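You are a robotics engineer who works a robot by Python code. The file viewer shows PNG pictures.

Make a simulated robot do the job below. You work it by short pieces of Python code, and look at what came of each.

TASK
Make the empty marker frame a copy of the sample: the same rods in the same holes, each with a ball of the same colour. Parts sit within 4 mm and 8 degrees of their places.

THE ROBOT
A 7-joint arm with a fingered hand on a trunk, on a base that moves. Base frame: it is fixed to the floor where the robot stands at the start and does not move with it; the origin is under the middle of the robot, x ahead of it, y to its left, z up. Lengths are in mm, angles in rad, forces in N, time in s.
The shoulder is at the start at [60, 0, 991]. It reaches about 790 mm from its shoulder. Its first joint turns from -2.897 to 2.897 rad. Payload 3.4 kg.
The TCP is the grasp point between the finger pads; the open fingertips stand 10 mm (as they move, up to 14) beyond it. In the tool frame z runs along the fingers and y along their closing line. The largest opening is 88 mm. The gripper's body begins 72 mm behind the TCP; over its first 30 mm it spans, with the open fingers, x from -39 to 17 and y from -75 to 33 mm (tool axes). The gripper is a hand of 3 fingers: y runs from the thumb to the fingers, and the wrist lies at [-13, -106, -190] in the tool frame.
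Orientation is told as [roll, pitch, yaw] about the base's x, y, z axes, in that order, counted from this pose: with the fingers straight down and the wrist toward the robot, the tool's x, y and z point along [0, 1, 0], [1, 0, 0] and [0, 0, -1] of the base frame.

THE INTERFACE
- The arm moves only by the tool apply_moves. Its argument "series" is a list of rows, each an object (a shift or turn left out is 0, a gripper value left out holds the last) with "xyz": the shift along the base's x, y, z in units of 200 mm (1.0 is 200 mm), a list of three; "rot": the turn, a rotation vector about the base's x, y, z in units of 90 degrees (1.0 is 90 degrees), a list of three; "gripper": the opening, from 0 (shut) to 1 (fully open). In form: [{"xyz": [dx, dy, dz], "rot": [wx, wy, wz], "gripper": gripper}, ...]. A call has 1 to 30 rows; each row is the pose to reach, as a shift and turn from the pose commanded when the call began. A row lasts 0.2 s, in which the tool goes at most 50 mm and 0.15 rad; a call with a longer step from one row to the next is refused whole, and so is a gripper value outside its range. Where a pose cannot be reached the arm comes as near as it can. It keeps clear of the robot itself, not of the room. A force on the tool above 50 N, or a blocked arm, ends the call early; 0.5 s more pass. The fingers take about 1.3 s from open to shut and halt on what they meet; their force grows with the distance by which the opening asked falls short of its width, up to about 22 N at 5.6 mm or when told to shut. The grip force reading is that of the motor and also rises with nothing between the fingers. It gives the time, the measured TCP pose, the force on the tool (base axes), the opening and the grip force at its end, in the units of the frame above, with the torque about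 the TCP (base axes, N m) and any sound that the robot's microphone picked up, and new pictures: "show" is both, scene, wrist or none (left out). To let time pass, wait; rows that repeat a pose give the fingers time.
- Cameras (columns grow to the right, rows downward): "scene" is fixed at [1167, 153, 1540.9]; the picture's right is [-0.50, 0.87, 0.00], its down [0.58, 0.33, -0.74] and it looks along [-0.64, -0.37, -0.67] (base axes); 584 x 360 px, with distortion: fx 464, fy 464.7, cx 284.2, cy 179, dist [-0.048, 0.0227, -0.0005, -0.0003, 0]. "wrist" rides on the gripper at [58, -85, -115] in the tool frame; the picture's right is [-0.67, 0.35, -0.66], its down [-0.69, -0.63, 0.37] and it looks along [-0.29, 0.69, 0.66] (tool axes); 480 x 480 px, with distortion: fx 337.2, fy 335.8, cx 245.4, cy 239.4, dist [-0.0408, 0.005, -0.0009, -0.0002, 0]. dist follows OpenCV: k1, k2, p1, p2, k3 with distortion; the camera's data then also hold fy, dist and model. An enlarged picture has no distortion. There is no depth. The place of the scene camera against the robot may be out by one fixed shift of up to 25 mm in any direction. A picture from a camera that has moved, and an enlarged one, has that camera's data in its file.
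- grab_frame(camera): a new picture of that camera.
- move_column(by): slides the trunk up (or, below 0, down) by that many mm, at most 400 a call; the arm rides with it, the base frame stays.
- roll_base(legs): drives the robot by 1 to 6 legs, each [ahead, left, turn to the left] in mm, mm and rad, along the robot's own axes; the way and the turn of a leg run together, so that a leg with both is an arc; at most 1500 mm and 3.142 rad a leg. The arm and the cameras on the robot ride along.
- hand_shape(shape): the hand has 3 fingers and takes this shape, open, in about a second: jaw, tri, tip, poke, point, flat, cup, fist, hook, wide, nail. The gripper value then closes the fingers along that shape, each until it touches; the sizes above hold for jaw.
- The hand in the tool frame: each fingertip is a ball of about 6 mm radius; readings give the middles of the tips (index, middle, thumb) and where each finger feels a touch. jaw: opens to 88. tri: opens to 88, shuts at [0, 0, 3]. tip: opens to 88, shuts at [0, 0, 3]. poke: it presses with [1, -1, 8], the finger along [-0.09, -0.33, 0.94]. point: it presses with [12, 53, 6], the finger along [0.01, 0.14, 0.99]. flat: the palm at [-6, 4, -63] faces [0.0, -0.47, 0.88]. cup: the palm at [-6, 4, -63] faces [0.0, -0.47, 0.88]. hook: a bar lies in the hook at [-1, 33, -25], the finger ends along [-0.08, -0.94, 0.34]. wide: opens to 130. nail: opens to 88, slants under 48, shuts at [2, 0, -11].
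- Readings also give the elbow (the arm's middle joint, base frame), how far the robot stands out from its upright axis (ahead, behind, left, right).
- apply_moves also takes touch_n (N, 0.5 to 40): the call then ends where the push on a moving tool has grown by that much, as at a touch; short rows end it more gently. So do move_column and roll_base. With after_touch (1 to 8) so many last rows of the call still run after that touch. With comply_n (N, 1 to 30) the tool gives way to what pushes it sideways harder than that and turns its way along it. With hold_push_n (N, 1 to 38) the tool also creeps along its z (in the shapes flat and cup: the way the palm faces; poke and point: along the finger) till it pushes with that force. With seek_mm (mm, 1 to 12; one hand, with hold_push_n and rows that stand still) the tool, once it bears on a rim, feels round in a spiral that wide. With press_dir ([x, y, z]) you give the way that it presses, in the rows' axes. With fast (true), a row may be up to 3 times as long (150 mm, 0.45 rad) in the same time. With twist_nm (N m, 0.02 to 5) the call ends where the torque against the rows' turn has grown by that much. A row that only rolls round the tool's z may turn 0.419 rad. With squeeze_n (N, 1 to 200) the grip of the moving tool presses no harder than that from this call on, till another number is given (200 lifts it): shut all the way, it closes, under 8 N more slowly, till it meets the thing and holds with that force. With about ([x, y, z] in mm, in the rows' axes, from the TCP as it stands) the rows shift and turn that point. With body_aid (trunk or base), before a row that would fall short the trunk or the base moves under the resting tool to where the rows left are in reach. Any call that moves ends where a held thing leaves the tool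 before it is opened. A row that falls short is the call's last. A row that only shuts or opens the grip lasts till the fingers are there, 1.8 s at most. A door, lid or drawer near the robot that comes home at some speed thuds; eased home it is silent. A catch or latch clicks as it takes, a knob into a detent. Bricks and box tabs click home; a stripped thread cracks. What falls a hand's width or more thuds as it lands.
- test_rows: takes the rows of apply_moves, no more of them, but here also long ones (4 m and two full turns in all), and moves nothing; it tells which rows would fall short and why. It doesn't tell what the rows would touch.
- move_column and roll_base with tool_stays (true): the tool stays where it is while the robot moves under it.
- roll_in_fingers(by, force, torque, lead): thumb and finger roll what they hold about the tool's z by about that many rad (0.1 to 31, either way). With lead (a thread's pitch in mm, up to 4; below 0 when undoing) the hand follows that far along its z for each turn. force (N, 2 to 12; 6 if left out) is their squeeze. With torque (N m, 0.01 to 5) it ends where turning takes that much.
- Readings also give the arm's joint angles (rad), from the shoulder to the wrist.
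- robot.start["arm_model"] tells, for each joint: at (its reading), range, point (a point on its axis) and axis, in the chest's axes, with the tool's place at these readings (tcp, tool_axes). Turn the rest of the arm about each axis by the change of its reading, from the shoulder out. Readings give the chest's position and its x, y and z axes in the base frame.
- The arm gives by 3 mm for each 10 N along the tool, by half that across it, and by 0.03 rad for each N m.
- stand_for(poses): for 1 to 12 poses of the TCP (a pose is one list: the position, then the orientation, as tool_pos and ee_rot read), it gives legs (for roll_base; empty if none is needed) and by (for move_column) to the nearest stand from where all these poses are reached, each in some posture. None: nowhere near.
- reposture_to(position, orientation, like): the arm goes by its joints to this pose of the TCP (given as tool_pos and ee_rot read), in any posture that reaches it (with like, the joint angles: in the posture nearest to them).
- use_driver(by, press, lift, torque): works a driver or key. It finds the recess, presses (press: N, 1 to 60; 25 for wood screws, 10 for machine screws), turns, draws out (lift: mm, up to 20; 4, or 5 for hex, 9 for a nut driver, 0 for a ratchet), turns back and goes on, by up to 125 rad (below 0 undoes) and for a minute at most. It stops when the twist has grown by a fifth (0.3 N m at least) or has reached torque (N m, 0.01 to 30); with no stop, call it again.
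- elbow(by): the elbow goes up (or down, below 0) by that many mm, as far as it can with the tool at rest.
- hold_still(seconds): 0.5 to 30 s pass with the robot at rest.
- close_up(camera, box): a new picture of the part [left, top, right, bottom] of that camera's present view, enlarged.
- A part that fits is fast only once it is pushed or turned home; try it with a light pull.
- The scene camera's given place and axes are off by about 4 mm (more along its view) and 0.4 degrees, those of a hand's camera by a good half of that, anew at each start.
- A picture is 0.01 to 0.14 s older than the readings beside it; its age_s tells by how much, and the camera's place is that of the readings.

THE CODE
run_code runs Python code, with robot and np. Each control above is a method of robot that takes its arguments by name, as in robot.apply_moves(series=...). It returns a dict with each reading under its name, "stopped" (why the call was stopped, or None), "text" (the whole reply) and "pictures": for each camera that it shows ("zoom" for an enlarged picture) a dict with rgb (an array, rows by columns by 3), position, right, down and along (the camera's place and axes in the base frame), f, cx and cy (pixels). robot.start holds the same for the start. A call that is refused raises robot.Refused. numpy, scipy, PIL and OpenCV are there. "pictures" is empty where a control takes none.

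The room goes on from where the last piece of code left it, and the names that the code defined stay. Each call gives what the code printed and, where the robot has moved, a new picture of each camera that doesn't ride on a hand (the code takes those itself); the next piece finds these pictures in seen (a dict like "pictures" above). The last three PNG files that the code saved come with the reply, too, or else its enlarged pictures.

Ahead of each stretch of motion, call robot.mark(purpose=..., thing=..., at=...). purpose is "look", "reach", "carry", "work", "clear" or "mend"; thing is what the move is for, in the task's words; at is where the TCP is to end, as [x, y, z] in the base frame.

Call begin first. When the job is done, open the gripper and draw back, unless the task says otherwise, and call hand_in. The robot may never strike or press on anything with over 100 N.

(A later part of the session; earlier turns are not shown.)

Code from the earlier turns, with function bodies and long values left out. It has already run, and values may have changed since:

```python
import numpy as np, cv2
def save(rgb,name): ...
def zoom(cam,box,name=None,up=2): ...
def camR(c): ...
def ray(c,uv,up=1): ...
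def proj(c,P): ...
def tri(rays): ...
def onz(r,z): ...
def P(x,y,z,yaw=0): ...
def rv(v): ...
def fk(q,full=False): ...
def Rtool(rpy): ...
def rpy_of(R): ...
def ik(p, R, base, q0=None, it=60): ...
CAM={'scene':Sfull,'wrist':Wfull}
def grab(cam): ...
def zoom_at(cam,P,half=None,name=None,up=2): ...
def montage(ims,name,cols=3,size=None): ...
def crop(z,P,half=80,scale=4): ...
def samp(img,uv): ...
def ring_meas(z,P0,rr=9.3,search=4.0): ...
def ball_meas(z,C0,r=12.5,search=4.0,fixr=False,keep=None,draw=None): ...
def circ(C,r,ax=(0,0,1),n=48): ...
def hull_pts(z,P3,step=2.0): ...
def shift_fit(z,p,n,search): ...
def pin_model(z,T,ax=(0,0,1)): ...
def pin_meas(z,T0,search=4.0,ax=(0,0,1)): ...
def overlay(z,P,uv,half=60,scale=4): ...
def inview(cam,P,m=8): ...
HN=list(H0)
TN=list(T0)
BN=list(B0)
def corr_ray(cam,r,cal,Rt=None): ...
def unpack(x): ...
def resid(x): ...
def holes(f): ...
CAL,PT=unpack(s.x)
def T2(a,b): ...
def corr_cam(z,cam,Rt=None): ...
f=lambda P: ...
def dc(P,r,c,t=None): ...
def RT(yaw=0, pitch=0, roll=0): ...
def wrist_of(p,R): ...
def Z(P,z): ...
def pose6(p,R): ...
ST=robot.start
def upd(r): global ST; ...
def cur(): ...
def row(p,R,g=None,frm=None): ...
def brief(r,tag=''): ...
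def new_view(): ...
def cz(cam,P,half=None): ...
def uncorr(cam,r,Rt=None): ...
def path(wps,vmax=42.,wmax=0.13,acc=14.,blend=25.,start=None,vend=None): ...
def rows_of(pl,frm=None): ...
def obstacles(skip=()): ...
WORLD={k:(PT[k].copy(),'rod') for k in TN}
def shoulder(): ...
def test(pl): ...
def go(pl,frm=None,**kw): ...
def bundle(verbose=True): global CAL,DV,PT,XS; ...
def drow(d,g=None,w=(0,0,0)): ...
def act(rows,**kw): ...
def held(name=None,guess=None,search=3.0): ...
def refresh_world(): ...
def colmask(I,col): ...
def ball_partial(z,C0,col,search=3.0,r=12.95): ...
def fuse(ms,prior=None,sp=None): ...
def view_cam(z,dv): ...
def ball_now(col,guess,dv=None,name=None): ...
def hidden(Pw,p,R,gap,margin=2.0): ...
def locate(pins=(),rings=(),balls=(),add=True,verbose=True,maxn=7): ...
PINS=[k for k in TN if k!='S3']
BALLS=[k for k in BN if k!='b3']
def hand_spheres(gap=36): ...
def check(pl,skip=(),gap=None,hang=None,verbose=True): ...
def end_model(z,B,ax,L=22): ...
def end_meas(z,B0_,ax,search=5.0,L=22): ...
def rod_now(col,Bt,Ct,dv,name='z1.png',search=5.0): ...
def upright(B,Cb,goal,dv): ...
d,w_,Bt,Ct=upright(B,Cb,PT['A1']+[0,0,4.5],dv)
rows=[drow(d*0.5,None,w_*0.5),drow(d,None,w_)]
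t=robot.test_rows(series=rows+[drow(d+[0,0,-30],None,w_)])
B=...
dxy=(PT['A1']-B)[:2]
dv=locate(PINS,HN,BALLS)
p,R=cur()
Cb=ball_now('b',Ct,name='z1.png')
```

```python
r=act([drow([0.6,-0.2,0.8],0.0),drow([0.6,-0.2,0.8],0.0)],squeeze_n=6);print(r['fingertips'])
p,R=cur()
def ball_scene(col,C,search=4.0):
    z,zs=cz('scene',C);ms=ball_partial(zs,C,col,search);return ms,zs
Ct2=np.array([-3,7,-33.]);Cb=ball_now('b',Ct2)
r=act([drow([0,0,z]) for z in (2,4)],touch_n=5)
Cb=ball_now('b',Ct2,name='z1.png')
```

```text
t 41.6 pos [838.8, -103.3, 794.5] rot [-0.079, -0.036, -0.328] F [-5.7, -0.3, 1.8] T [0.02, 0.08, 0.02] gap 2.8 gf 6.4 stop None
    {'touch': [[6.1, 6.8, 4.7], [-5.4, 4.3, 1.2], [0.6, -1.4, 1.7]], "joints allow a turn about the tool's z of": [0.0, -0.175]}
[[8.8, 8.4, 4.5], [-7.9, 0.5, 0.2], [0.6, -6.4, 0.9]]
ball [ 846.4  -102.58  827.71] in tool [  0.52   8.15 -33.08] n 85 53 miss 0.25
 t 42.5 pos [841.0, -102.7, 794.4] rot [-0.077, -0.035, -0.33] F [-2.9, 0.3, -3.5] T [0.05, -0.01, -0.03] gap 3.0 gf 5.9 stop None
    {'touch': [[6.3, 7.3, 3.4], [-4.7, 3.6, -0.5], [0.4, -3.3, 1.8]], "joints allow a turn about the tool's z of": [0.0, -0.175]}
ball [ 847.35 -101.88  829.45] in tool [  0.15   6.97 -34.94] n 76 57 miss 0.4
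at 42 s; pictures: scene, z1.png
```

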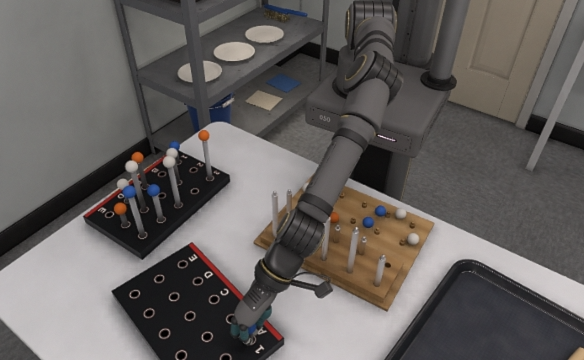

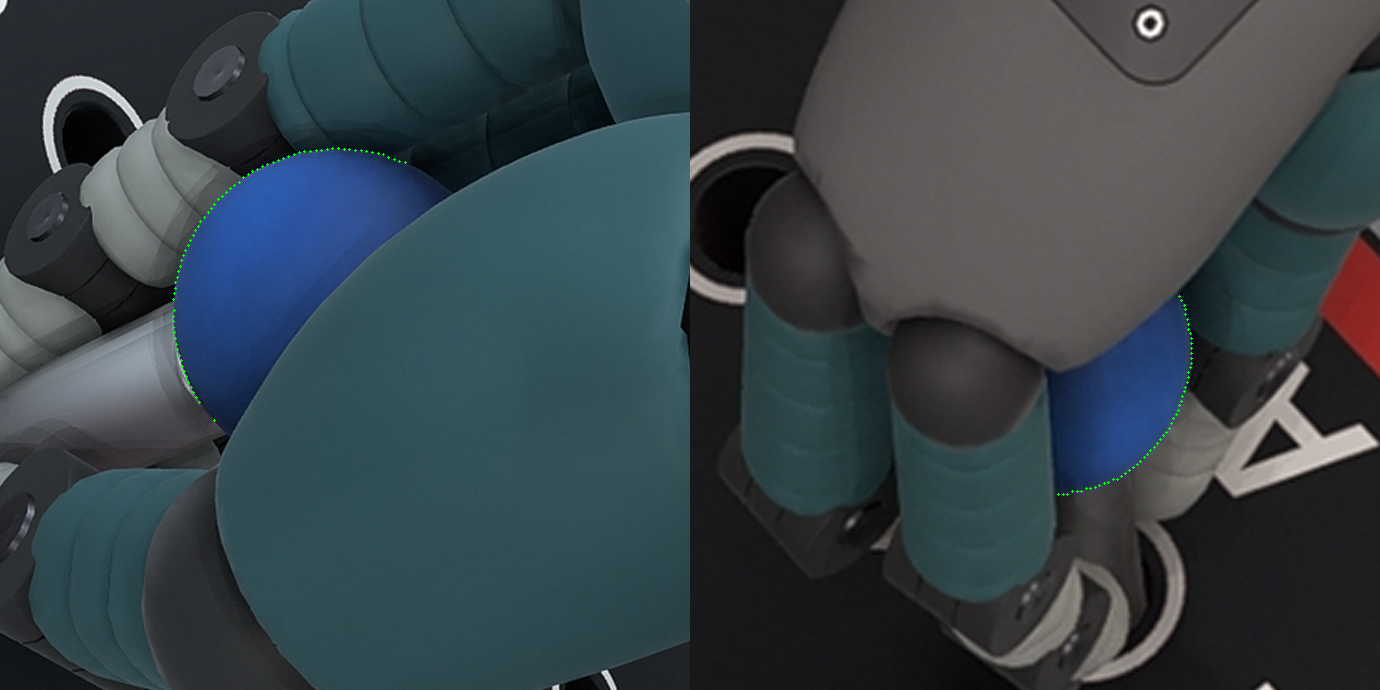

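```python
r=act([drow([-2.5,-0.8,0]),drow([-4.5,-1.5,0]),drow([-4.5,-1.5,0]),drow([-4.5,-1.5,0])]);print(r['fingertips'])
Cb=ball_now('b',np.array([0,7,-34.]),name='z1.png')
```

```text
t 43.3 pos [836.9, -103.0, 798.8] rot [-0.078, -0.04, -0.328] F [0.4, 0.8, -0.6] T [0.04, -0.03, 0.01] gap 3.9 gf 4.1 stop None
    {'mean force': [1.16, 1.21, -0.13], 'touch': [[5.8, 7.7, 3.8], [-4.1, 3.7, -0.9], [1.5, -2.0, 2.5]], "joints allow a turn about the tool's z of": [0.0, -0.175]}
[[7.7, 9.7, 3.2], [-8.1, 1.0, 0.4], [0.5, -6.7, 1.9]]
ball [ 843.85 -103.42  832.46] in tool [ -0.76   8.05 -33.4 ] n 83 57 miss 0.47
at 43 s; pictures: scene, z1.png
```

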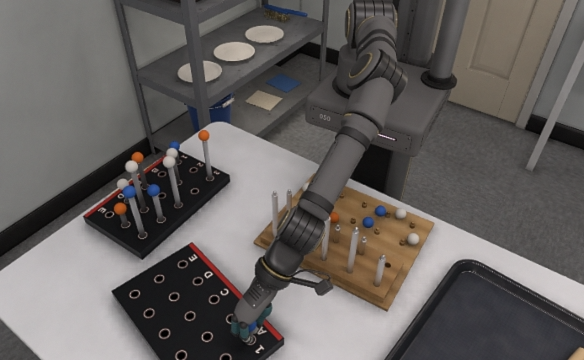

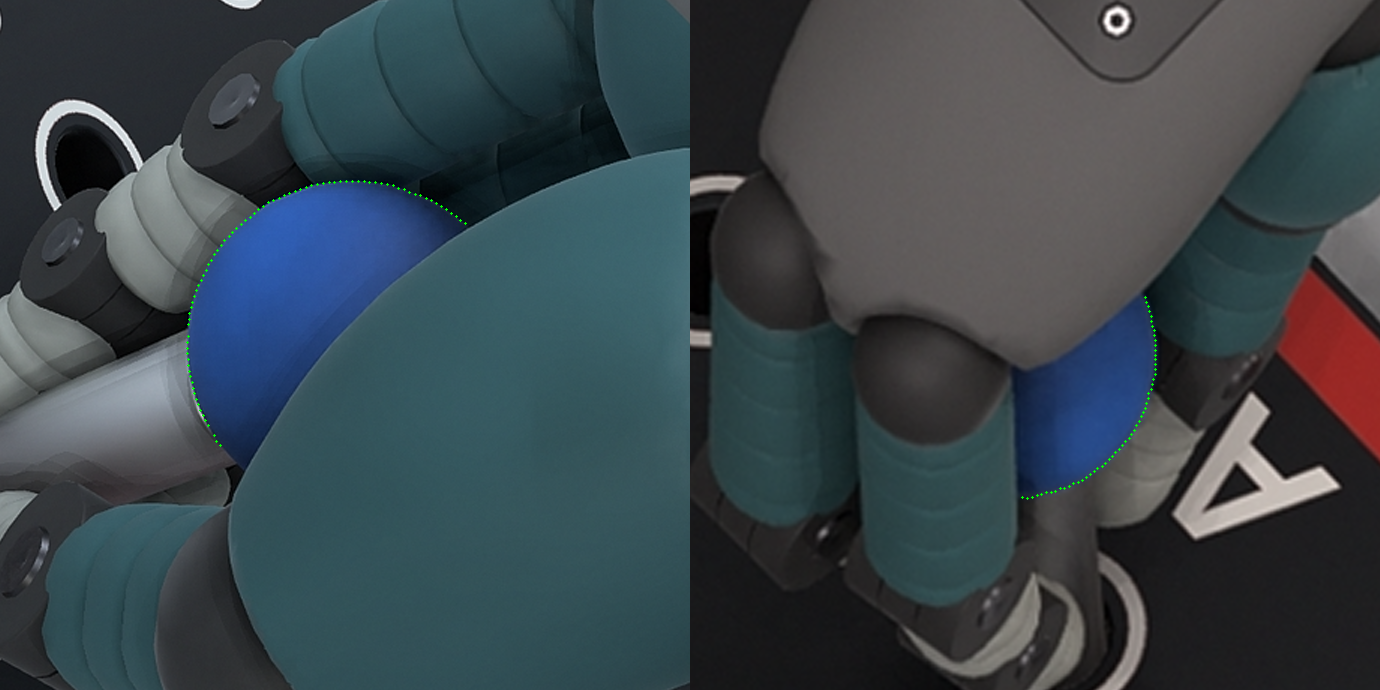

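```python
p,R=cur()
robot.mark(purpose='work',thing='set the short rod down in A1',at=[837,-103,794])
r=act([drow([-0.3,-0.5,-z]) for z in (3,5.5)],touch_n=3)
c=R@np.array([0,4.5,0]);c[2]=0
robot.mark(purpose='clear',thing='short rod with blue ball in A1',at=[840,-104,870])
rows=[drow([0,0,0],0.55),drow(c+[0,0,10]),drow(c+[0,0,32]),drow(c+[0,0,60]),drow(c+[-3,0,76])]
print(robot.test_rows(series=rows)['text'][:200])
r=act(rows);print(r['joint angles'])
WORLD['A1r']=(PT['A1']+[0,0,51],'rodball')
def final_ball(col,C,dv=None,name=None):
    p,R=cur();ms=mw=None;ims=[]
    if inview('scene',C,4): z,zs=cz('scene',C);ms=ball_partial(zs,C,col,6);ims.append(overlay(zs,C,proj(zs,ms['pts']) if ms else [],115,2))
    if dv is not None and inview('wrist',C,10): zw=view_cam(zoom_at('wrist',C,70),dv);mw=ball_partial(zw,C,col,6);ims.append(overlay(zw,C,proj(zw,mw['pts']) if mw else [],230,1))
    Cb=fuse([mw,ms],C,5.0);print('ball',Cb,'off',Cb-C,'n',mw and mw['n'],ms and ms['n'],'miss',np.linalg.norm(tri([mw['ray'],ms['ray']])[1][0]).round(2) if ms and mw else None)
    if name: montage(ims,name,2)
    return Cb
dv=locate(PINS,[h for h in HN if h!='A1'],BALLS);Cb=final_ball('b',PT['A1']+[0,0,51],dv,'z1.png')
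```

```text
t 44.3 pos [836.9, -103.4, 794.3] rot [-0.076, -0.042, -0.327] F [0.8, 1.3, 2.4] T [0.05, -0.09, 0.01] gap 3.4 gf 6.6 stop None
    {'touch': [[5.5, 8.0, 3.9], [-4.4, 3.6, -1.3], [1.5, -1.3, 1.7]], "joints allow a turn about the tool's z of": [0.0, -0.175]}
every row is in reach
fingertips at the last pose, as now bent (base frame): [[850.0, -101.0, 864.0], [836.0, -114.0, 868.0], [831.0, -104.0, 866.0]]
 t 47.2 pos [839.9, -105.5, 868.2] rot [-0.079, -0.038, -0.329] F [-0.7, -0.1, 0.0] T [-0.03, 0.01, 0.01] gap 46.4 gf 0.0 stop None
    {"joints allow a turn about the tool's z of": [0.349, -1.047]}
[2.569, -1.299, 2.321, 0.969, 0.51, 0.531, 0.417]
locate [ 0.02  0.67 -1.6 ] [ 0.07  0.02 -0.02] {'A2': np.float64(0.04), 'B2': np.float64(0.03), 'C1': np.float64(0.04), 'A3': np.float64(0.03), 'D1': np.float64(0.08), 'D2': np.float64(0.05), 'E2': np.float64(0.06)}
ball [ 842.82 -104.27  828.31] off [-0.64 -0.18  0.14] n 180 180 miss 0.03
at 47 s; pictures: scene, z1.png
```

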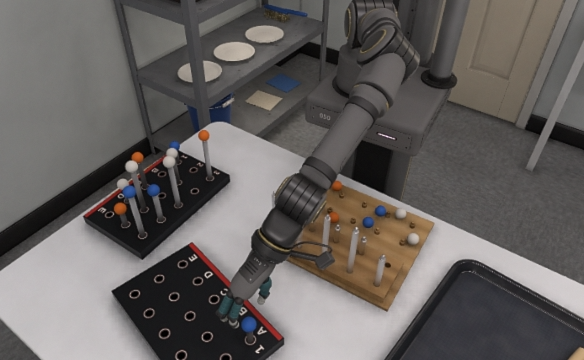

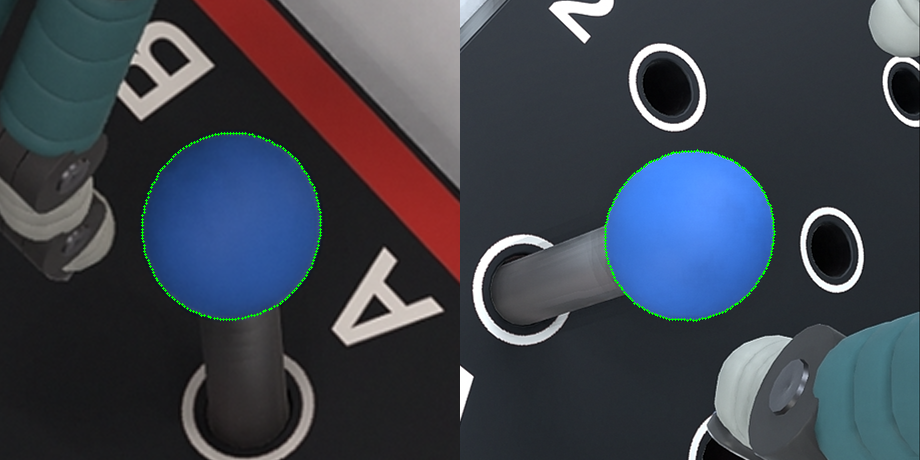

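```python
def base_now(): return (ST['chest position'][0],ST['chest position'][1],ST['robot x, y, heading'][2],ST['chest position'][2])
def fkw(q,base):
    p,R=fk(q);Rb=rv([0,0,base[2]]);return Rb@p+[base[0],base[1],base[3]],Rb@R
base=base_now();q=np.array(ST['joint angles']);print(fkw(q,base)[0],cur()[0])
qn=np.array([-0.79,0.6,0.02,2.35,0.4,-0.64,-0.04])
for P1 in ([800,-90,930],[700,-20,960],[620,30,980],[580,50,1020]):
    qq=q.copy()
    for t in np.linspace(0,1,12): qq,ep,er=ik(cur()[0]*(1-t)+np.array(P1)*t,RT(-19*(1-t)),base,qq)
    for P2,like in (([465,76,850],qn),([465,76,850],np.array([-1.6,0.7,-0.7,2.35,0.0,-0.3,0.5]))):
        q2,ep2,_=ik(P2,RT(20),base,like,200)
        tr=np.array([fkw(qq*(1-t)+q2*t,base)[0] for t in np.linspace(0,1,21)]);a=np.array(P1,float);u=(np.array(P2)-a);u/=np.linalg.norm(u)
        dev=np.linalg.norm((tr-a)-np.outer((tr-a)@u,u),axis=1)
        print(P1,qq,'->',q2,round(ep,1),round(ep2,1),'dev',dev.max().round(),'len',np.linalg.norm(np.diff(tr,axis=0),axis=1).sum().round(),'mid',tr[10])
pl=path([([760,-60,950],RT(-10),0.45,60),([560,60,950],RT(10),0.45,60),([465,76,850],RT(20),0.45),([470,70,850],RT(20),0.45),([562,-6,850],RT(0),0.45),([562,-6,980],RT(0),0.45),([789,-263,950],RT(-19),0.45),([789,-263,795],RT(-19),0.45)],vmax=150,wmax=0.5,acc=150)
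print(robot.test_rows(series=rows_of(pl))['text'])
```

```text
[ 839.36 -106.17  867.58] [ 839.9 -105.5  868.2]
[800, -90, 930] [ 2.63 -0.9   2.57  1.34  0.72  0.42 -0.31] -> [-0.96  0.43 -0.08  2.44  0.8  -0.41 -0.29] 0.0 0.0 dev 369.0 len 879.0 mid [ 671.09   88.93 1245.5 ]
[800, -90, 930] [ 2.63 -0.9   2.57  1.34  0.72  0.42 -0.31] -> [-1.65  0.58 -0.75  2.44  0.14 -0.25  0.6 ] 0.0 0.0 dev 394.0 len 942.0 mid [ 662.23   85.82 1248.53]
[700, -20, 960] [ 2.22 -0.59  2.44  1.79  0.43  0.29  0.04] -> [-0.96  0.43 -0.08  2.44  0.8  -0.41 -0.29] 0.0 0.0 dev 224.0 len 594.0 mid [ 622.32  105.85 1128.87]
[700, -20, 960] [ 2.22 -0.59  2.44  1.79  0.43  0.29  0.04] -> [-1.65  0.58 -0.75  2.44  0.14 -0.25  0.6 ] 0.0 0.0 dev 229.0 len 628.0 mid [ 608.79  113.65 1107.04]
[620, 30, 980] [ 1.65 -0.51  2.06  2.02  0.32  0.31  0.32] -> [-0.96  0.43 -0.08  2.44  0.8  -0.41 -0.29] 0.0 0.0 dev 147.0 len 445.0 mid [ 568.28  127.81 1073.99]
[620, 30, 980] [ 1.65 -0.51  2.06  2.02  0.32  0.31  0.32] -> [-1.65  0.58 -0.75  2.44  0.14 -0.25  0.6 ] 0.0 0.0 dev 145.0 len 472.0 mid [ 549.76  132.81 1043.27]
[580, 50, 1020] [ 1.24 -0.46  1.74  2.07  0.2   0.44  0.49] -> [-0.96  0.43 -0.08  2.44  0.8  -0.41 -0.29] 0.0 0.0 dev 102.0 len 372.0 mid [ 537.5   138.46 1050.62]
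[580, 50, 1020] [ 1.24 -0.46  1.74  2.07  0.2   0.44  0.49] -> [-1.65  0.58 -0.75  2.44  0.14 -0.25  0.6 ] 0.0 0.0 dev 95.0 len 391.0 mid [ 518.8   136.31 1014.49]
every row is in reach
fingertips at the last pose, as now bent (base frame): [[818.0, -266.0, 792.0], [813.0, -280.0, 792.0], [759.0, -254.0, 793.0]]
at 47 s; pictures: scene
```

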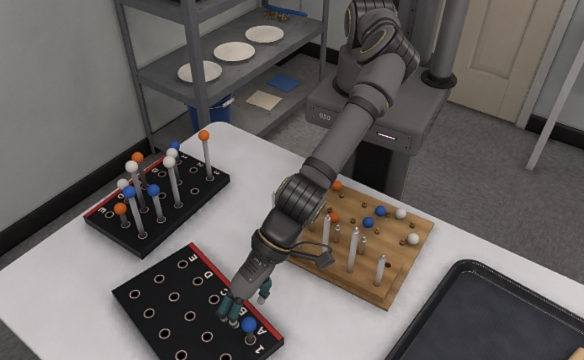

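```python
refresh_world()
pl=path([([800,-85,950],RT(-14),0.45,50),([605,45,995],RT(5),0.45)],vmax=42,acc=14);check(pl)
robot.mark(purpose='reach',thing='white ball for the short rod in D1',at=[465,76,774])
if test(pl):
    r=go(pl);q=np.array(r['joint angles']);print(q);base=base_now()
    P2=np.array([470,78,865.]);best=None
    for j1 in (-0.5,-0.8,-1.1):
        q2,ep2,_=ik(P2,RT(15),base,np.array([j1,0.5,j1+0.8,2.35,0.4,-0.4,0.0]),200)
        tr=np.array([fkw(q*(1-t)+q2*t,base)[0] for t in np.linspace(0,1,21)]);print(q2,ep2.round(1),'len',np.linalg.norm(np.diff(tr,axis=0),axis=1).sum().round(),tr[5],tr[10],tr[15],tr[18])
```

```text
rows 11 hand (31.7, 'row', 0, 'A1r', [7.0, 30.0, 3.0]) held (1000000000.0,) wrist dist 359 533
every row is in reach
 t 49.8 pos [603.9, 45.5, 995.5] rot [-0.008, -0.005, 0.086] F [-0.2, -0.3, -0.8] T [0.0, 0.0, 0.0] gap 39.6 gf 0.0 stop None
    {"joints allow a turn about the tool's z of": [2.269, -2.967]}
[ 1.45 -0.54  1.87  2.04  0.57  0.37  0.06]
[-0.93  0.37 -0.03  2.42  1.1  -0.41 -0.52] 0.0 len 410.0 [ 583.76  108.14 1089.44] [ 559.8   132.14 1079.81] [518.99 133.4  976.53] [486.4  108.24 903.4 ]
[-1.2   0.39 -0.3   2.42  1.05 -0.33 -0.41] 0.0 len 423.0 [ 579.93  109.68 1096.11] [ 552.59  135.34 1077.69] [507.47 135.98 964.41] [478.72 107.66 894.88]
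[-1.45  0.43 -0.54  2.42  0.93 -0.25 -0.23] 0.0 len 432.0 [ 576.3   110.25 1100.7 ] [ 544.86  137.63 1069.45] [494.01 135.8  946.12] [470.46 104.49 883.39]
at 50 s; pictures: scene
```

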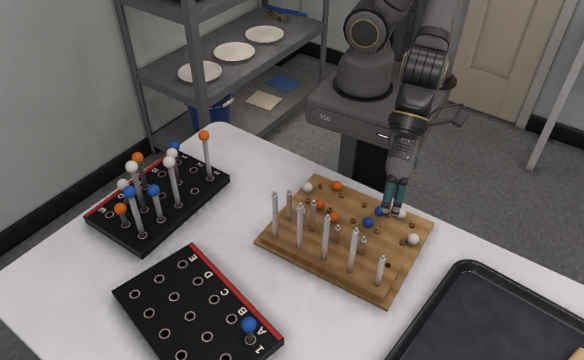

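```python
r=upd(robot.reposture_to(position=[467,77,852],orientation=[0,0,float(np.radians(15))],like=[-1.2,0.45,-0.3,2.42,0.8,-0.4,-0.2]));brief(r);print(r['joint angles'],r['elbow'],r['chest position'])
BALLS=[k for k in BN if k in WORLD];PINS=[k for k in TN if k in WORLD];RINGS=[h for h in HN if h!='A1']
dv=locate(PINS,RINGS,BALLS);save(cv2.resize(CAM['wrist']['rgb'],None,fx=2,fy=2),'w.png')
```

```text
t 54.0 pos [465.3, 77.9, 852.7] rot [0.001, 0.0, 0.263] F [-0.5, -0.4, 0.0] T [-0.03, 0.01, -0.02] gap 39.6 gf 0.1 stop None
[-1.251, 0.447, -0.335, 2.416, 0.934, -0.333, -0.253] [259.9, -40.7, 1326.0] [146.0, -169.6, 1104.7]
locate [-0.55 -0.7   0.09] [-0.01  0.03 -0.  ] {'w4': np.float64(0.06), 'b1': np.float64(0.13), 'S1': np.float64(0.07)}
at 54 s; pictures: scene, w.png
```

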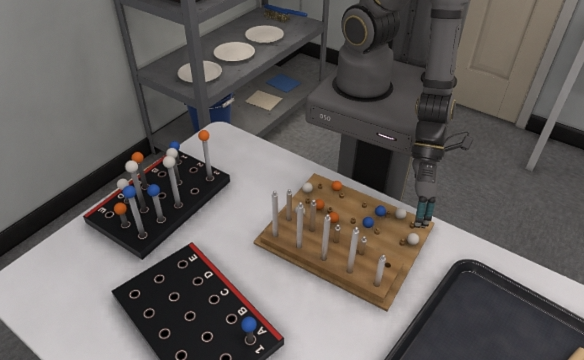

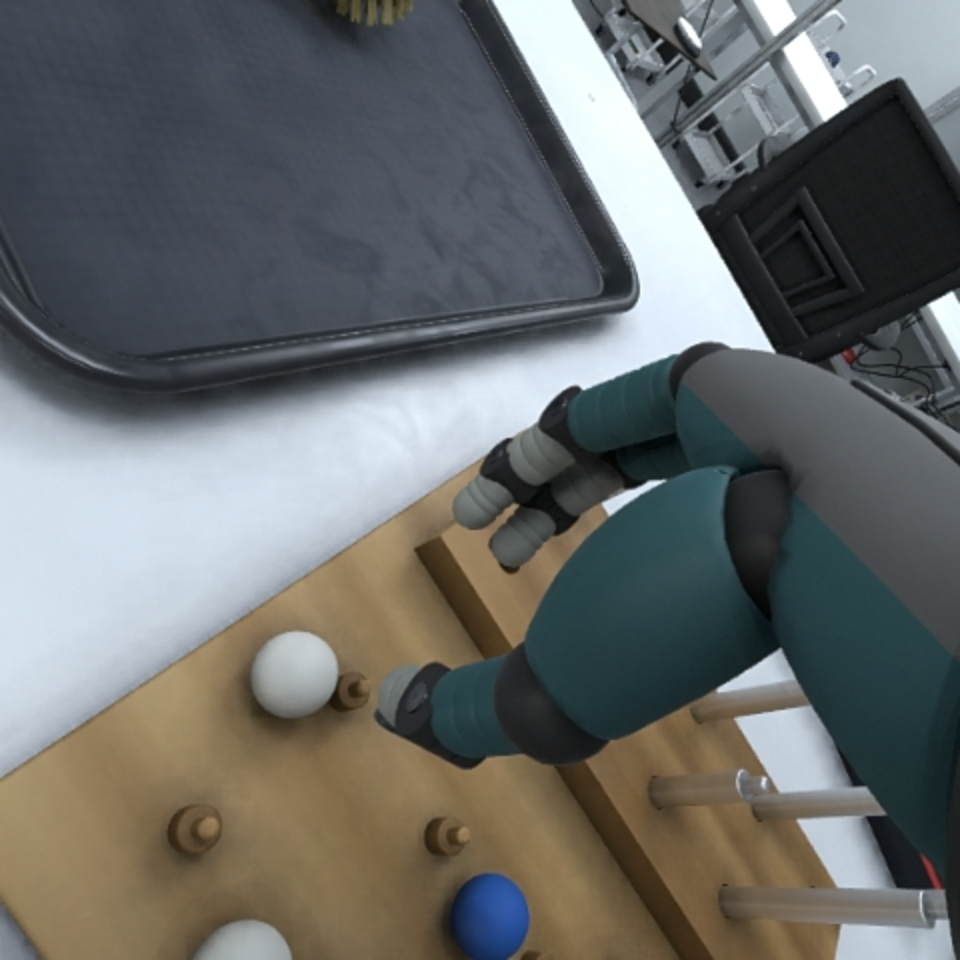

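```python
BIN=np.array([-1.0,1.3,3.0]);RIN=np.array([-1.2,2.2,0])
DVNOW=[dv]
def here():
    p,R=cur();dv=DVNOW[0];return p+dv[:3],rv(dv[3:])@R
def lists():
    return [k for k in TN if k in WORLD and WORLD[k][1]=='rod'],[h for h in HN if h+'r' not in WORLD],[k for k in BN if k in WORLD]
def loc(**kw):
    DVNOW[0]=locate(*lists(),**kw);return DVNOW[0]
def plan(wps,**kw): return path(wps,start=here(),**kw)
def run(pl,**kw):
    r=go(pl,frm=here(),**kw);DVNOW[0]=np.zeros(6);return r
def ball_between(k,name='z1.png'):
    """where the loose ball lies in the tool frame"""
    dv=loc();p,R=here();z=view_cam(zoom_at('wrist',PT[k],70),dv);m=ball_meas(z,PT[k],13,3.0)
    C=onz(m['ray'],PT[k][2]);bt=R.T@(C-p);print(k,'moved',C-PT[k],'r',round(m['r'],2),m['n'],'in tool',bt,'error',bt-BIN)
    if name: save(overlay(z,C,proj(z,m['pts']),230,1.6),name)
    return bt
p,R=here();Rg=RT(15);tgt=PT['w4']-Rg@BIN
pl=plan([(tgt+[0,0,35],Rg,0.45,15),(tgt,Rg,0.45)],vmax=30,acc=9);check(pl,skip=('w4',));print(tgt)
r=run(pl);bt=ball_between('w4')
```

```text
rows 6 hand (9.9, 'row', 5, 'peg4', [0.0, -26.0, 3.0]) held (1000000000.0,) wrist dist 269 295
[463.79  76.   774.53]
 t 55.7 pos [466.4, 76.3, 774.5] rot [-0.001, 0.002, 0.263] F [-0.7, 1.2, -0.3] T [-0.01, 0.03, 0.02] gap 39.6 gf 0.0 stop None
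    {"joints allow a turn about the tool's z of": [5.411, -6.283]}
locate [ 0.69 -0.26 -0.01] [ 0.01  0.   -0.  ] {'w4': np.float64(0.03), 'b1': np.float64(0.02)}
w4 moved [-0.04  0.04  0.  ] r 12.94 107 in tool [-0.13 -1.92  2.96] error [ 0.87 -3.22 -0.04]
at 56 s; pictures: scene, z1.png
```

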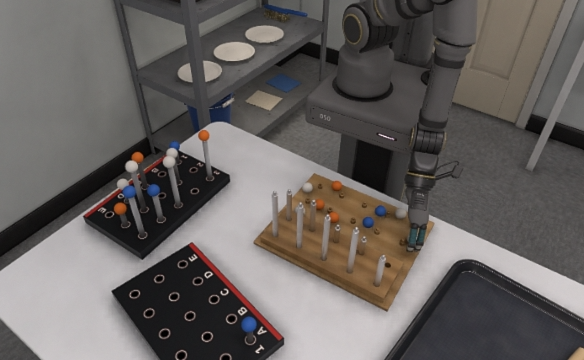

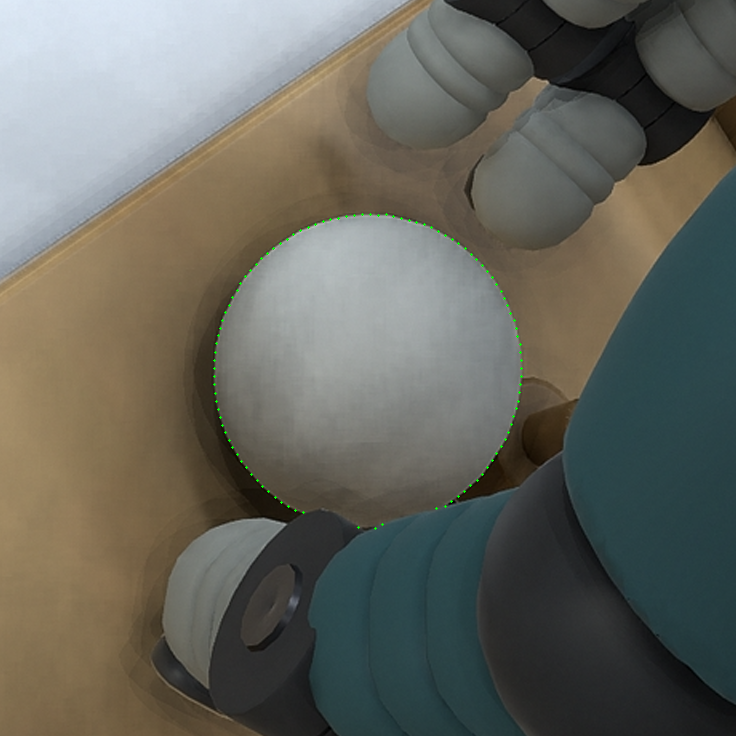

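```python
def read_cmd():
    """where the rows start from, as test_rows tells it"""
    tips=np.array(ST['fingertips']);E=[]
    for s_ in (0,0.25,0.5,0.75):
        t=robot.test_rows(series=[drow([s_]*3)]);F=np.array(t['fingertips at the last pose, as now bent (base frame)'])
        E.append((F-tips@cur()[1].T).mean(0)-s_)
    return np.mean(E,0)
print('cmd',read_cmd(),'true',here()[0])
p,R=here();d=R@(bt-BIN)*0.85;print(d)
r=act([drow(d),drow(d,0.0)],squeeze_n=6);DVNOW[0]=np.zeros(6);print(r['fingertips'])
bt2=ball_between('w4');print('cmd',read_cmd(),'true',here()[0])
```

```text
cmd [465.99  75.63 773.58] true [467.09  76.04 774.49]
[-2.84  0.    0.04]
 t 57.3 pos [463.0, 76.6, 774.0] rot [-0.001, 0.002, 0.263] F [1.2, 0.2, -0.6] T [0.02, -0.01, -0.01] gap 20.2 gf 5.3 stop None
    {'touch': [[6.0, 11.3, 3.7], [-5.2, 10.7, 4.5], [0.5, -13.2, 3.1]], "joints allow a turn about the tool's z of": [5.411, -6.283]}
[[7.6, 14.4, 3.6], [-6.9, 14.5, 2.8], [0.2, -16.8, 1.6]]
locate [-0.81  0.11 -0.95] [ 0.01  0.   -0.01] {'b1': np.float64(0.02)}
w4 moved [-0.56  0.54  0.  ] r 13.04 81 in tool [-1.43  2.27  1.52] error [-0.43  0.97 -1.48]
cmd [463.56  75.54 773.72] true [462.19  76.71 773.05]
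at 57 s; pictures: scene, z1.png
```

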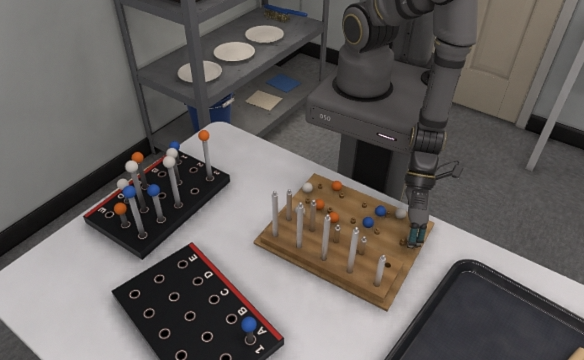

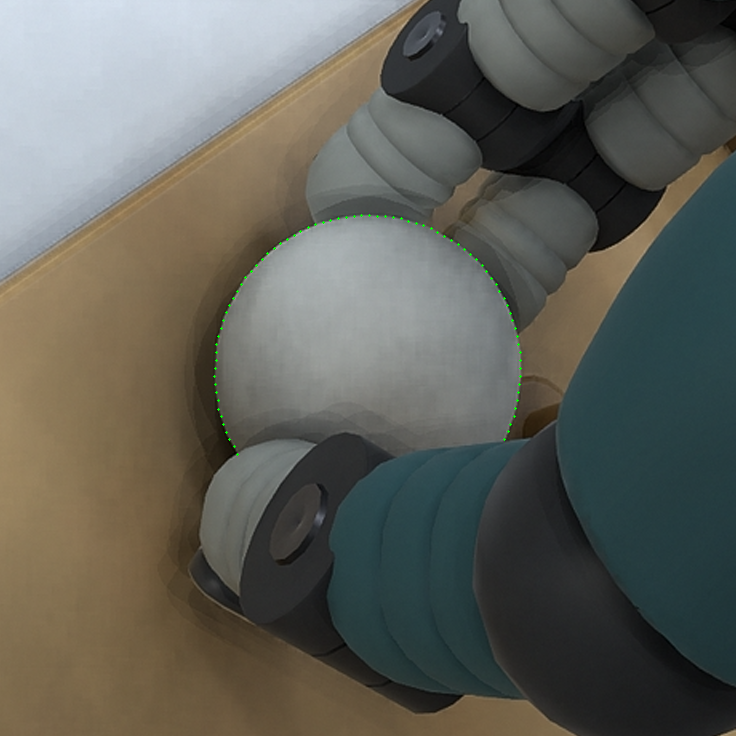

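```python
def cmd_pose(): return read_cmd(),here()[1]
def plan(wps,**kw):
    global FRM; FRM=cmd_pose(); return path(wps,start=FRM,**kw)
def test(pl):
    t=robot.test_rows(series=rows_of(pl,FRM))['text'];ok=t.startswith('every row')
    if not ok: print(t)
    return ok
def run(pl,**kw):
    r=go(pl,frm=FRM,**kw);DVNOW[0]=np.zeros(6);return r
def brief(r,tag=''):
    print(tag,'t',r.get('clock'),'pos',r.get('tool_pos'),'rot',r.get('ee_rot'),'F',r.get('ft_force'),'gap',r.get('finger_gap'),'gf',r.get('grasp_force'),'q',np.round(r.get('joint angles',[]),2),'stop',(r.get('stopped') or '')[:70])
    known={'stopped','text','clock','tool_pos','ee_rot','ft_force','ft_torque','finger_gap','grasp_force','shape','fingertips','joint angles','elbow','trunk travel left (down, up)','robot x, y, heading','stands out','chest position','chest axes','pictures'}
    ex={k:v for k,v in r.items() if k not in known and not k.startswith('joints allow') and not k.startswith('stopped in')}
    if ex: print('   ',ex)
def held_ball(col,bt,name='z1.png'):
    dv=loc();p,R=here();C=p+R@bt
    zw=view_cam(zoom_at('wrist',C,70),dv);mw=ball_partial(zw,C,col);ms=None;ims=[overlay(zw,C,proj(zw,mw['pts']),260,1.2)]
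    if inview('scene',C,6):
        z,zs=cz('scene',C);ms=ball_partial(zs,C,col,2.5);ims.append(overlay(zs,C,proj(zs,ms['pts']) if ms else [],130,2.4))
    miss=np.linalg.norm(tri([mw['ray'],ms['ray']])[1][0])*2 if ms else None
    if ms is not None and (ms['n']<18 or miss>0.7): ms=None
    Cb=fuse([mw,ms],C,1.0 if ms is None else 2.0);montage(ims,name,2)
    print('ball',Cb,'in tool',R.T@(Cb-p),'n',mw['n'],ms and ms['n'],'miss',miss and round(miss,2));return Cb,R.T@(Cb-p)
WORLD.pop('w4');bt=np.array([-1.1,1.8,2.0])
p,R=here();Rp=RT(-5);hov=PT['S2']+[0,0,22]-Rp@bt
pl=plan([(p+[0,0,85],R,0,50),(hov+[0,0,25],Rp,0,25),(hov,Rp,0)],vmax=36,acc=10);check(pl,gap=20,hang=(2,2.1));check([(hov-[0,0,19.5],Rp,0)],gap=20,skip=('S2',))
if test(pl):
    robot.mark(purpose='carry',thing='white ball onto a short rod',at=[561,-6,834])
    r=run(pl,squeeze_n=8);Cb,bt=held_ball('w',bt);print('pin-ball',PT['S2']-Cb)
```

```text
rows 10 hand (7.6, 'row', 0, 'peg9', [-7.0, 16.0, 3.0]) held (6.1, 'row', 9, 'S2') wrist dist 269 301
rows 1 hand (12.6, 'row', 0, 'L4', [11.0, 33.0, -29.0]) held (1000000000.0,) wrist dist 305 305
 t 59.8 pos [559.9, -5.7, 853.7] rot [0.001, 0.002, -0.088] F [0.1, 0.4, -1.0] gap 17.9 gf 7.7 q [-1.07  0.54 -0.5   2.29  1.04 -0.22 -0.3 ] stop 
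    {'touch': [[5.5, 9.5, 3.9], [-6.2, 10.9, 4.6], [-0.1, -13.0, 3.0]]}
locate [ 0.67 -1.25 -0.75] [ 0.04 -0.01 -0.02] {'M3': np.float64(0.05), 'M2': np.float64(0.04)}
ball [561.42  -6.42 851.18] in tool [0.6  0.81 1.77] n 57 46 miss 0.5
pin-ball [  0.8   -0.47 -22.34]
at 60 s; pictures: scene, z1.png
```

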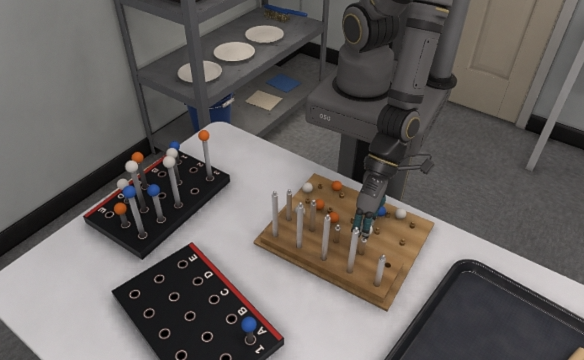

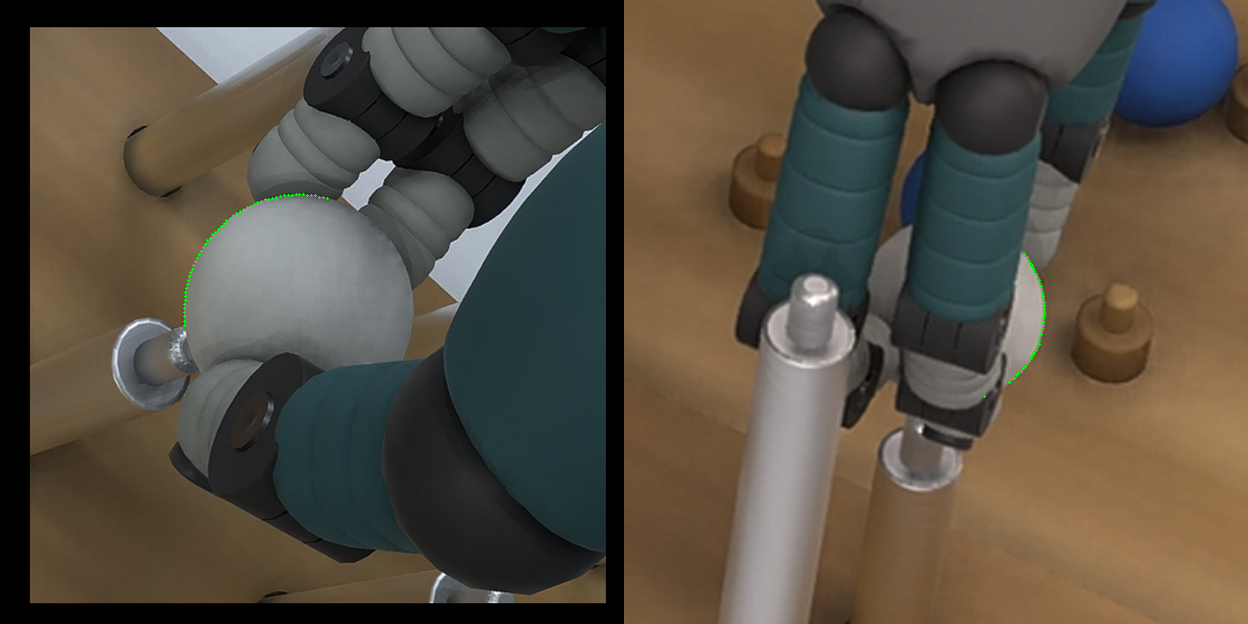

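```python
def colmask(I,col):
    I=I.astype(float);r_,g_,b_=I[...,0],I[...,1],I[...,2]
    if col=='b': return (b_>1.4*g_)&(b_>1.8*r_)
    if col=='o': return (r_>1.7*g_)&(r_>2.8*b_)
    return (I.max(-1)-I.min(-1)<0.22*I.max(-1))&(I.max(-1)>75)
_hid=hidden;FORCE=[]
def hidden(Pw,p,R,gap,margin=2.0):
    if any(np.allclose(Pw,PT[k]) for k in FORCE): return False
    return _hid(Pw,p,R,gap,margin-4)
FORCE[:]=['S2'];Cb,bt=held_ball('w',bt);print('pin-ball',PT['S2']-Cb)
def seat_ball(rod,Cb,tn=2.5):
    dxy=(PT[rod]-Cb)[:2];h=Cb[2]-(PT[rod][2]+2.5)
    zs=[h-14,h-10,h-7,h-4,h-1.5,h+0.7]
    r=act([drow([*dxy,-z]) for z in zs],touch_n=tn);DVNOW[0]=np.zeros(6);return r
if np.linalg.norm((PT['S2']-Cb)[:2])<2.5:
    robot.mark(purpose='work',thing='seat the white ball on the short rod',at=[561,-6,834])
    r=seat_ball('S2',Cb);FORCE[:]=[];Cb,bt=held_ball('w',bt,'z2.png');print('above seat',Cb[2]-PT['S2'][2]-2.5,(Cb-PT['S2'])[:2])
```

```text
locate [ 0.75 -1.37 -0.74] [ 0.04 -0.01 -0.02] {'S2': np.float64(0.25), 'M3': np.float64(0.08), 'M2': np.float64(0.13)}
ball [561.27  -6.52 851.28] in tool [0.6  0.57 1.68] n 112 63 miss 0.24
pin-ball [  0.95  -0.37 -22.44]
 t 61.5 pos [559.8, -5.0, 833.4] rot [0.003, 0.002, -0.088] F [-1.0, -0.5, 2.7] gap 18.6 gf 8.2 q [-0.96  0.6  -0.39  2.26  0.93 -0.28 -0.18] stop 
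    {'touch': [[5.4, 10.0, 4.0], [-7.0, 11.5, 3.7], [-0.1, -13.2, 2.3]]}
locate [-0.17  0.2  -1.  ] [ 0.06 -0.02 -0.02] {'M3': np.float64(0.04), 'L4': np.float64(0.03), 'M2': np.float64(0.05)}
ball [561.81  -6.38 831.47] in tool [-1.38  2.31  0.92] n 98 63 miss 0.2
above seat 0.13622659338784615 [-0.42  0.52]
at 61 s; pictures: scene, z1.png, z2.png
```

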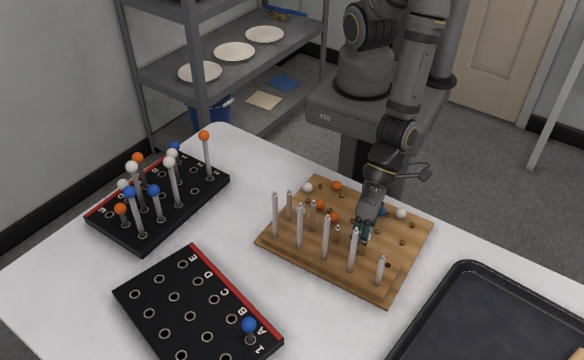

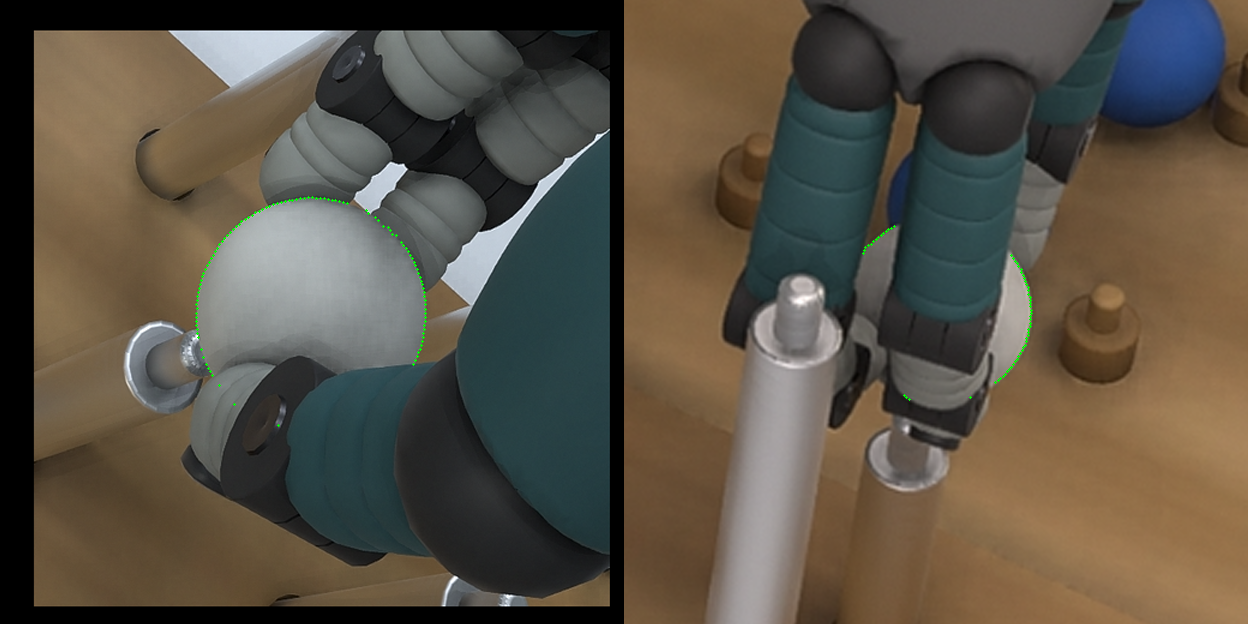

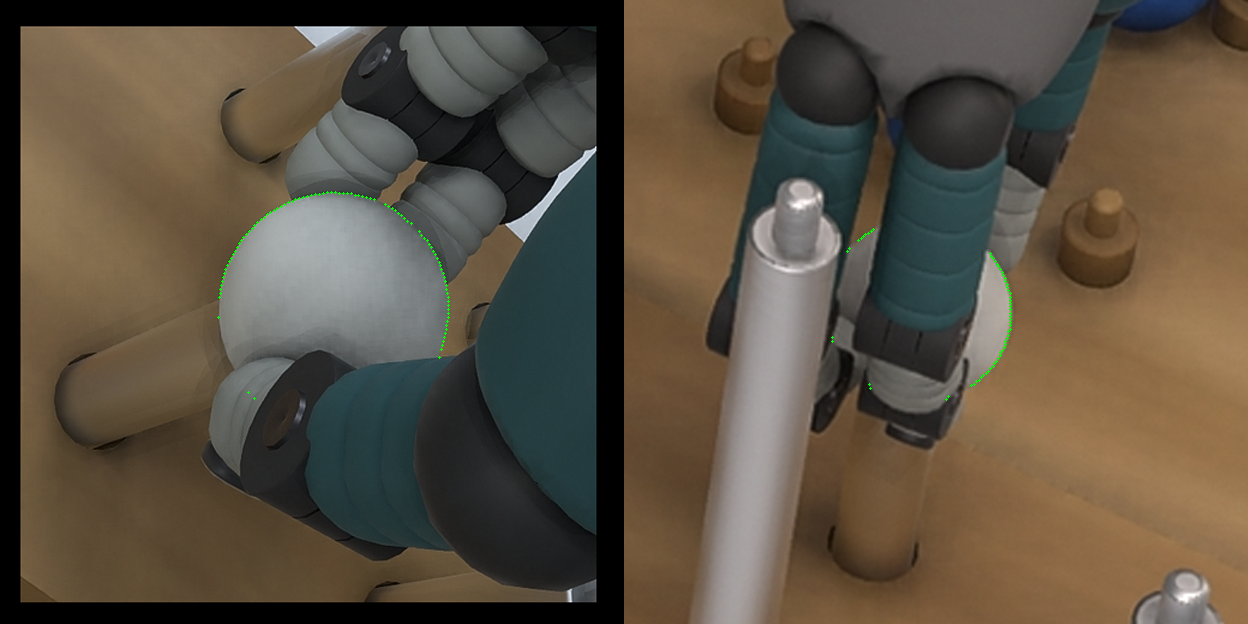

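```python
def slide_and_grip(rod,depth=33.0,sq=6.5):
    p,R=here();c=read_cmd();tgt=Z(PT[rod],PT[rod][2]+2.5-depth)-Z(R@RIN,0)
    d=tgt-p;dz=tgt[2]-c[2]
    print('shift',d,dz)
    rows=[drow([0,0,0],0.42),drow([d[0]*.5,d[1]*.5,dz*0.22]),drow([d[0],d[1],dz*0.55]),drow([d[0],d[1],dz*0.87]),drow([d[0],d[1],dz])]
    r=act(rows);DVNOW[0]=np.zeros(6)
    return r
def rod_between(rod,col,name='z1.png'):
    dv=loc();p,R=here();C=PT[rod]+[0,0,2.5];Cb,bt=held_ball(col,R.T@(C-p),name)
    rt=R.T@(Z(PT[rod],p[2]-3)-p);print('rod in tool',rt,'error',(rt-RIN)[:2],'ball off',Cb-C);return rt
WORLD['S2']=(PT['S2']+[0,0,2.5],'rodball')
check([(Z(PT['S2'],798.5)-Z(here()[1]@RIN,0),here()[1],0.42)],gap=37,skip=('S2',))
robot.mark(purpose='reach',thing='short rod with its white ball',at=[560,-6,798])
r=slide_and_grip('S2');rt=rod_between('S2','w')
```

```text
rows 1 hand (8.5, 'row', 0, 'L4', [11.0, 37.0, -29.0]) held (1000000000.0,) wrist dist 317 317
shift [  0.5   -0.7  -34.06] -33.62883180304982
 t 63.9 pos [562.6, -5.7, 798.7] rot [0.0, 0.003, -0.09] F [-0.4, -0.6, -1.5] gap 36.2 gf 0.0 q [-0.85  0.72 -0.27  2.22  0.8  -0.36 -0.06] stop 
locate [ 0.51  0.17 -0.26] [ 0.02 -0.   -0.01] {'S1': np.float64(0.03), 'M3': np.float64(0.02)}
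locate [ 0.51  0.17 -0.26] [ 0.02 -0.   -0.01] {'S1': np.float64(0.03), 'M3': np.float64(0.02)}
ball [561.67  -6.74 831.37] in tool [ -1.32  -1.42 -32.93] n 92 50 miss 0.46
rod in tool [-1.44 -0.75  3.  ] error [-0.24 -2.95] ball off [-0.56  0.16  0.04]
at 64 s; pictures: scene, z1.png
```

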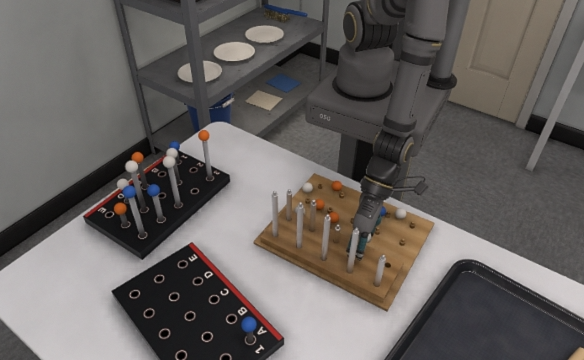

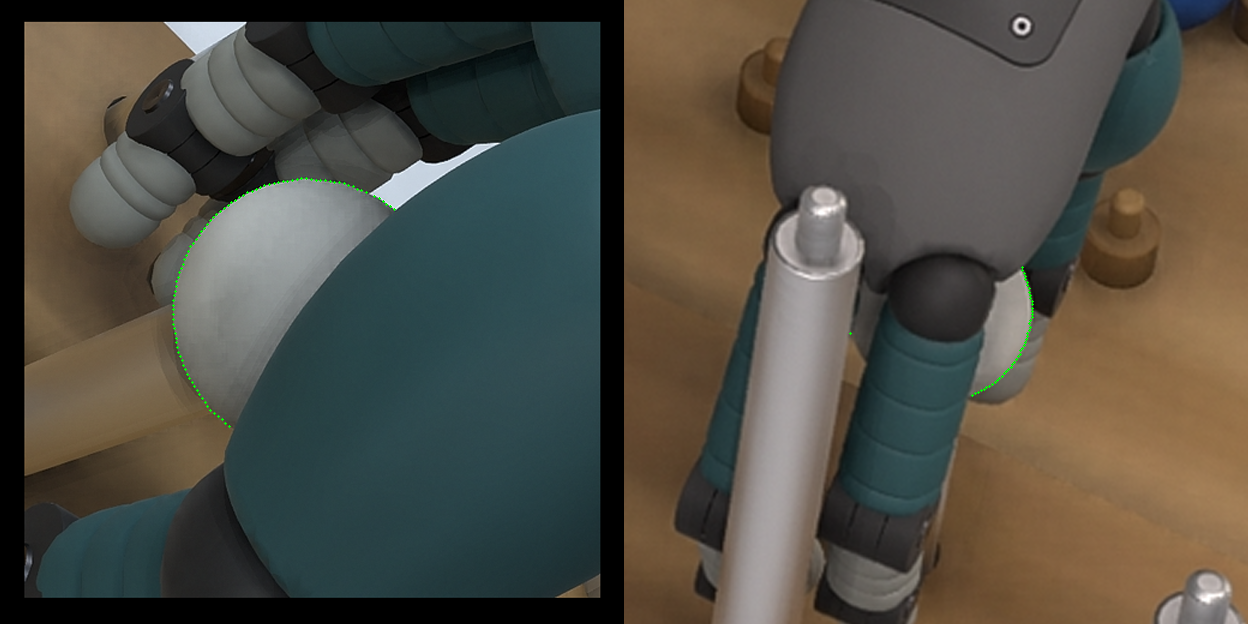

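```python
def nudge(e):
    n=np.linalg.norm(e)
    return np.zeros(3) if n<1.3 else e/n*max(0.8,n-1.8)
p,R=here();e=R@np.r_[(rt-RIN)[:2],0];d=nudge(e);print(e,d)
r=act([drow(d),drow(d,0.0)],squeeze_n=6.5);DVNOW[0]=np.zeros(6);print(r['fingertips'])
rt=rod_between('S2','w')
```

```text
[-2.96  0.03  0.01] [-1.16  0.01  0.  ]
 t 66.1 pos [560.0, -5.2, 797.7] rot [0.0, 0.003, -0.088] F [-0.2, 0.4, 0.6] gap 2.3 gf 4.7 q [-0.85  0.72 -0.26  2.22  0.8  -0.36 -0.05] stop 
    {'touch': [[3.2, 1.5, 3.4], [-5.2, 4.4, 2.8], [-0.7, -6.1, 1.7]]}
[[6.8, 2.7, 3.0], [-7.2, 8.0, 2.9], [-0.4, -10.3, 2.1]]
locate [ 0.06 -0.08 -0.2 ] [ 0.08 -0.02 -0.03] {'S1': np.float64(0.09), 'M3': np.float64(0.09)}
locate [ 0.06 -0.08 -0.2 ] [ 0.08 -0.02 -0.03] {'S1': np.float64(0.09), 'M3': np.float64(0.09)}
ball [559.67 -11.19 832.32] in tool [ -5.88   0.04 -34.83] n 49 None miss 4.9
rod in tool [-1.42  2.31  2.99] error [-0.22  0.11] ball off [-2.55 -4.3   0.98]
at 66 s; pictures: scene, z1.png
```

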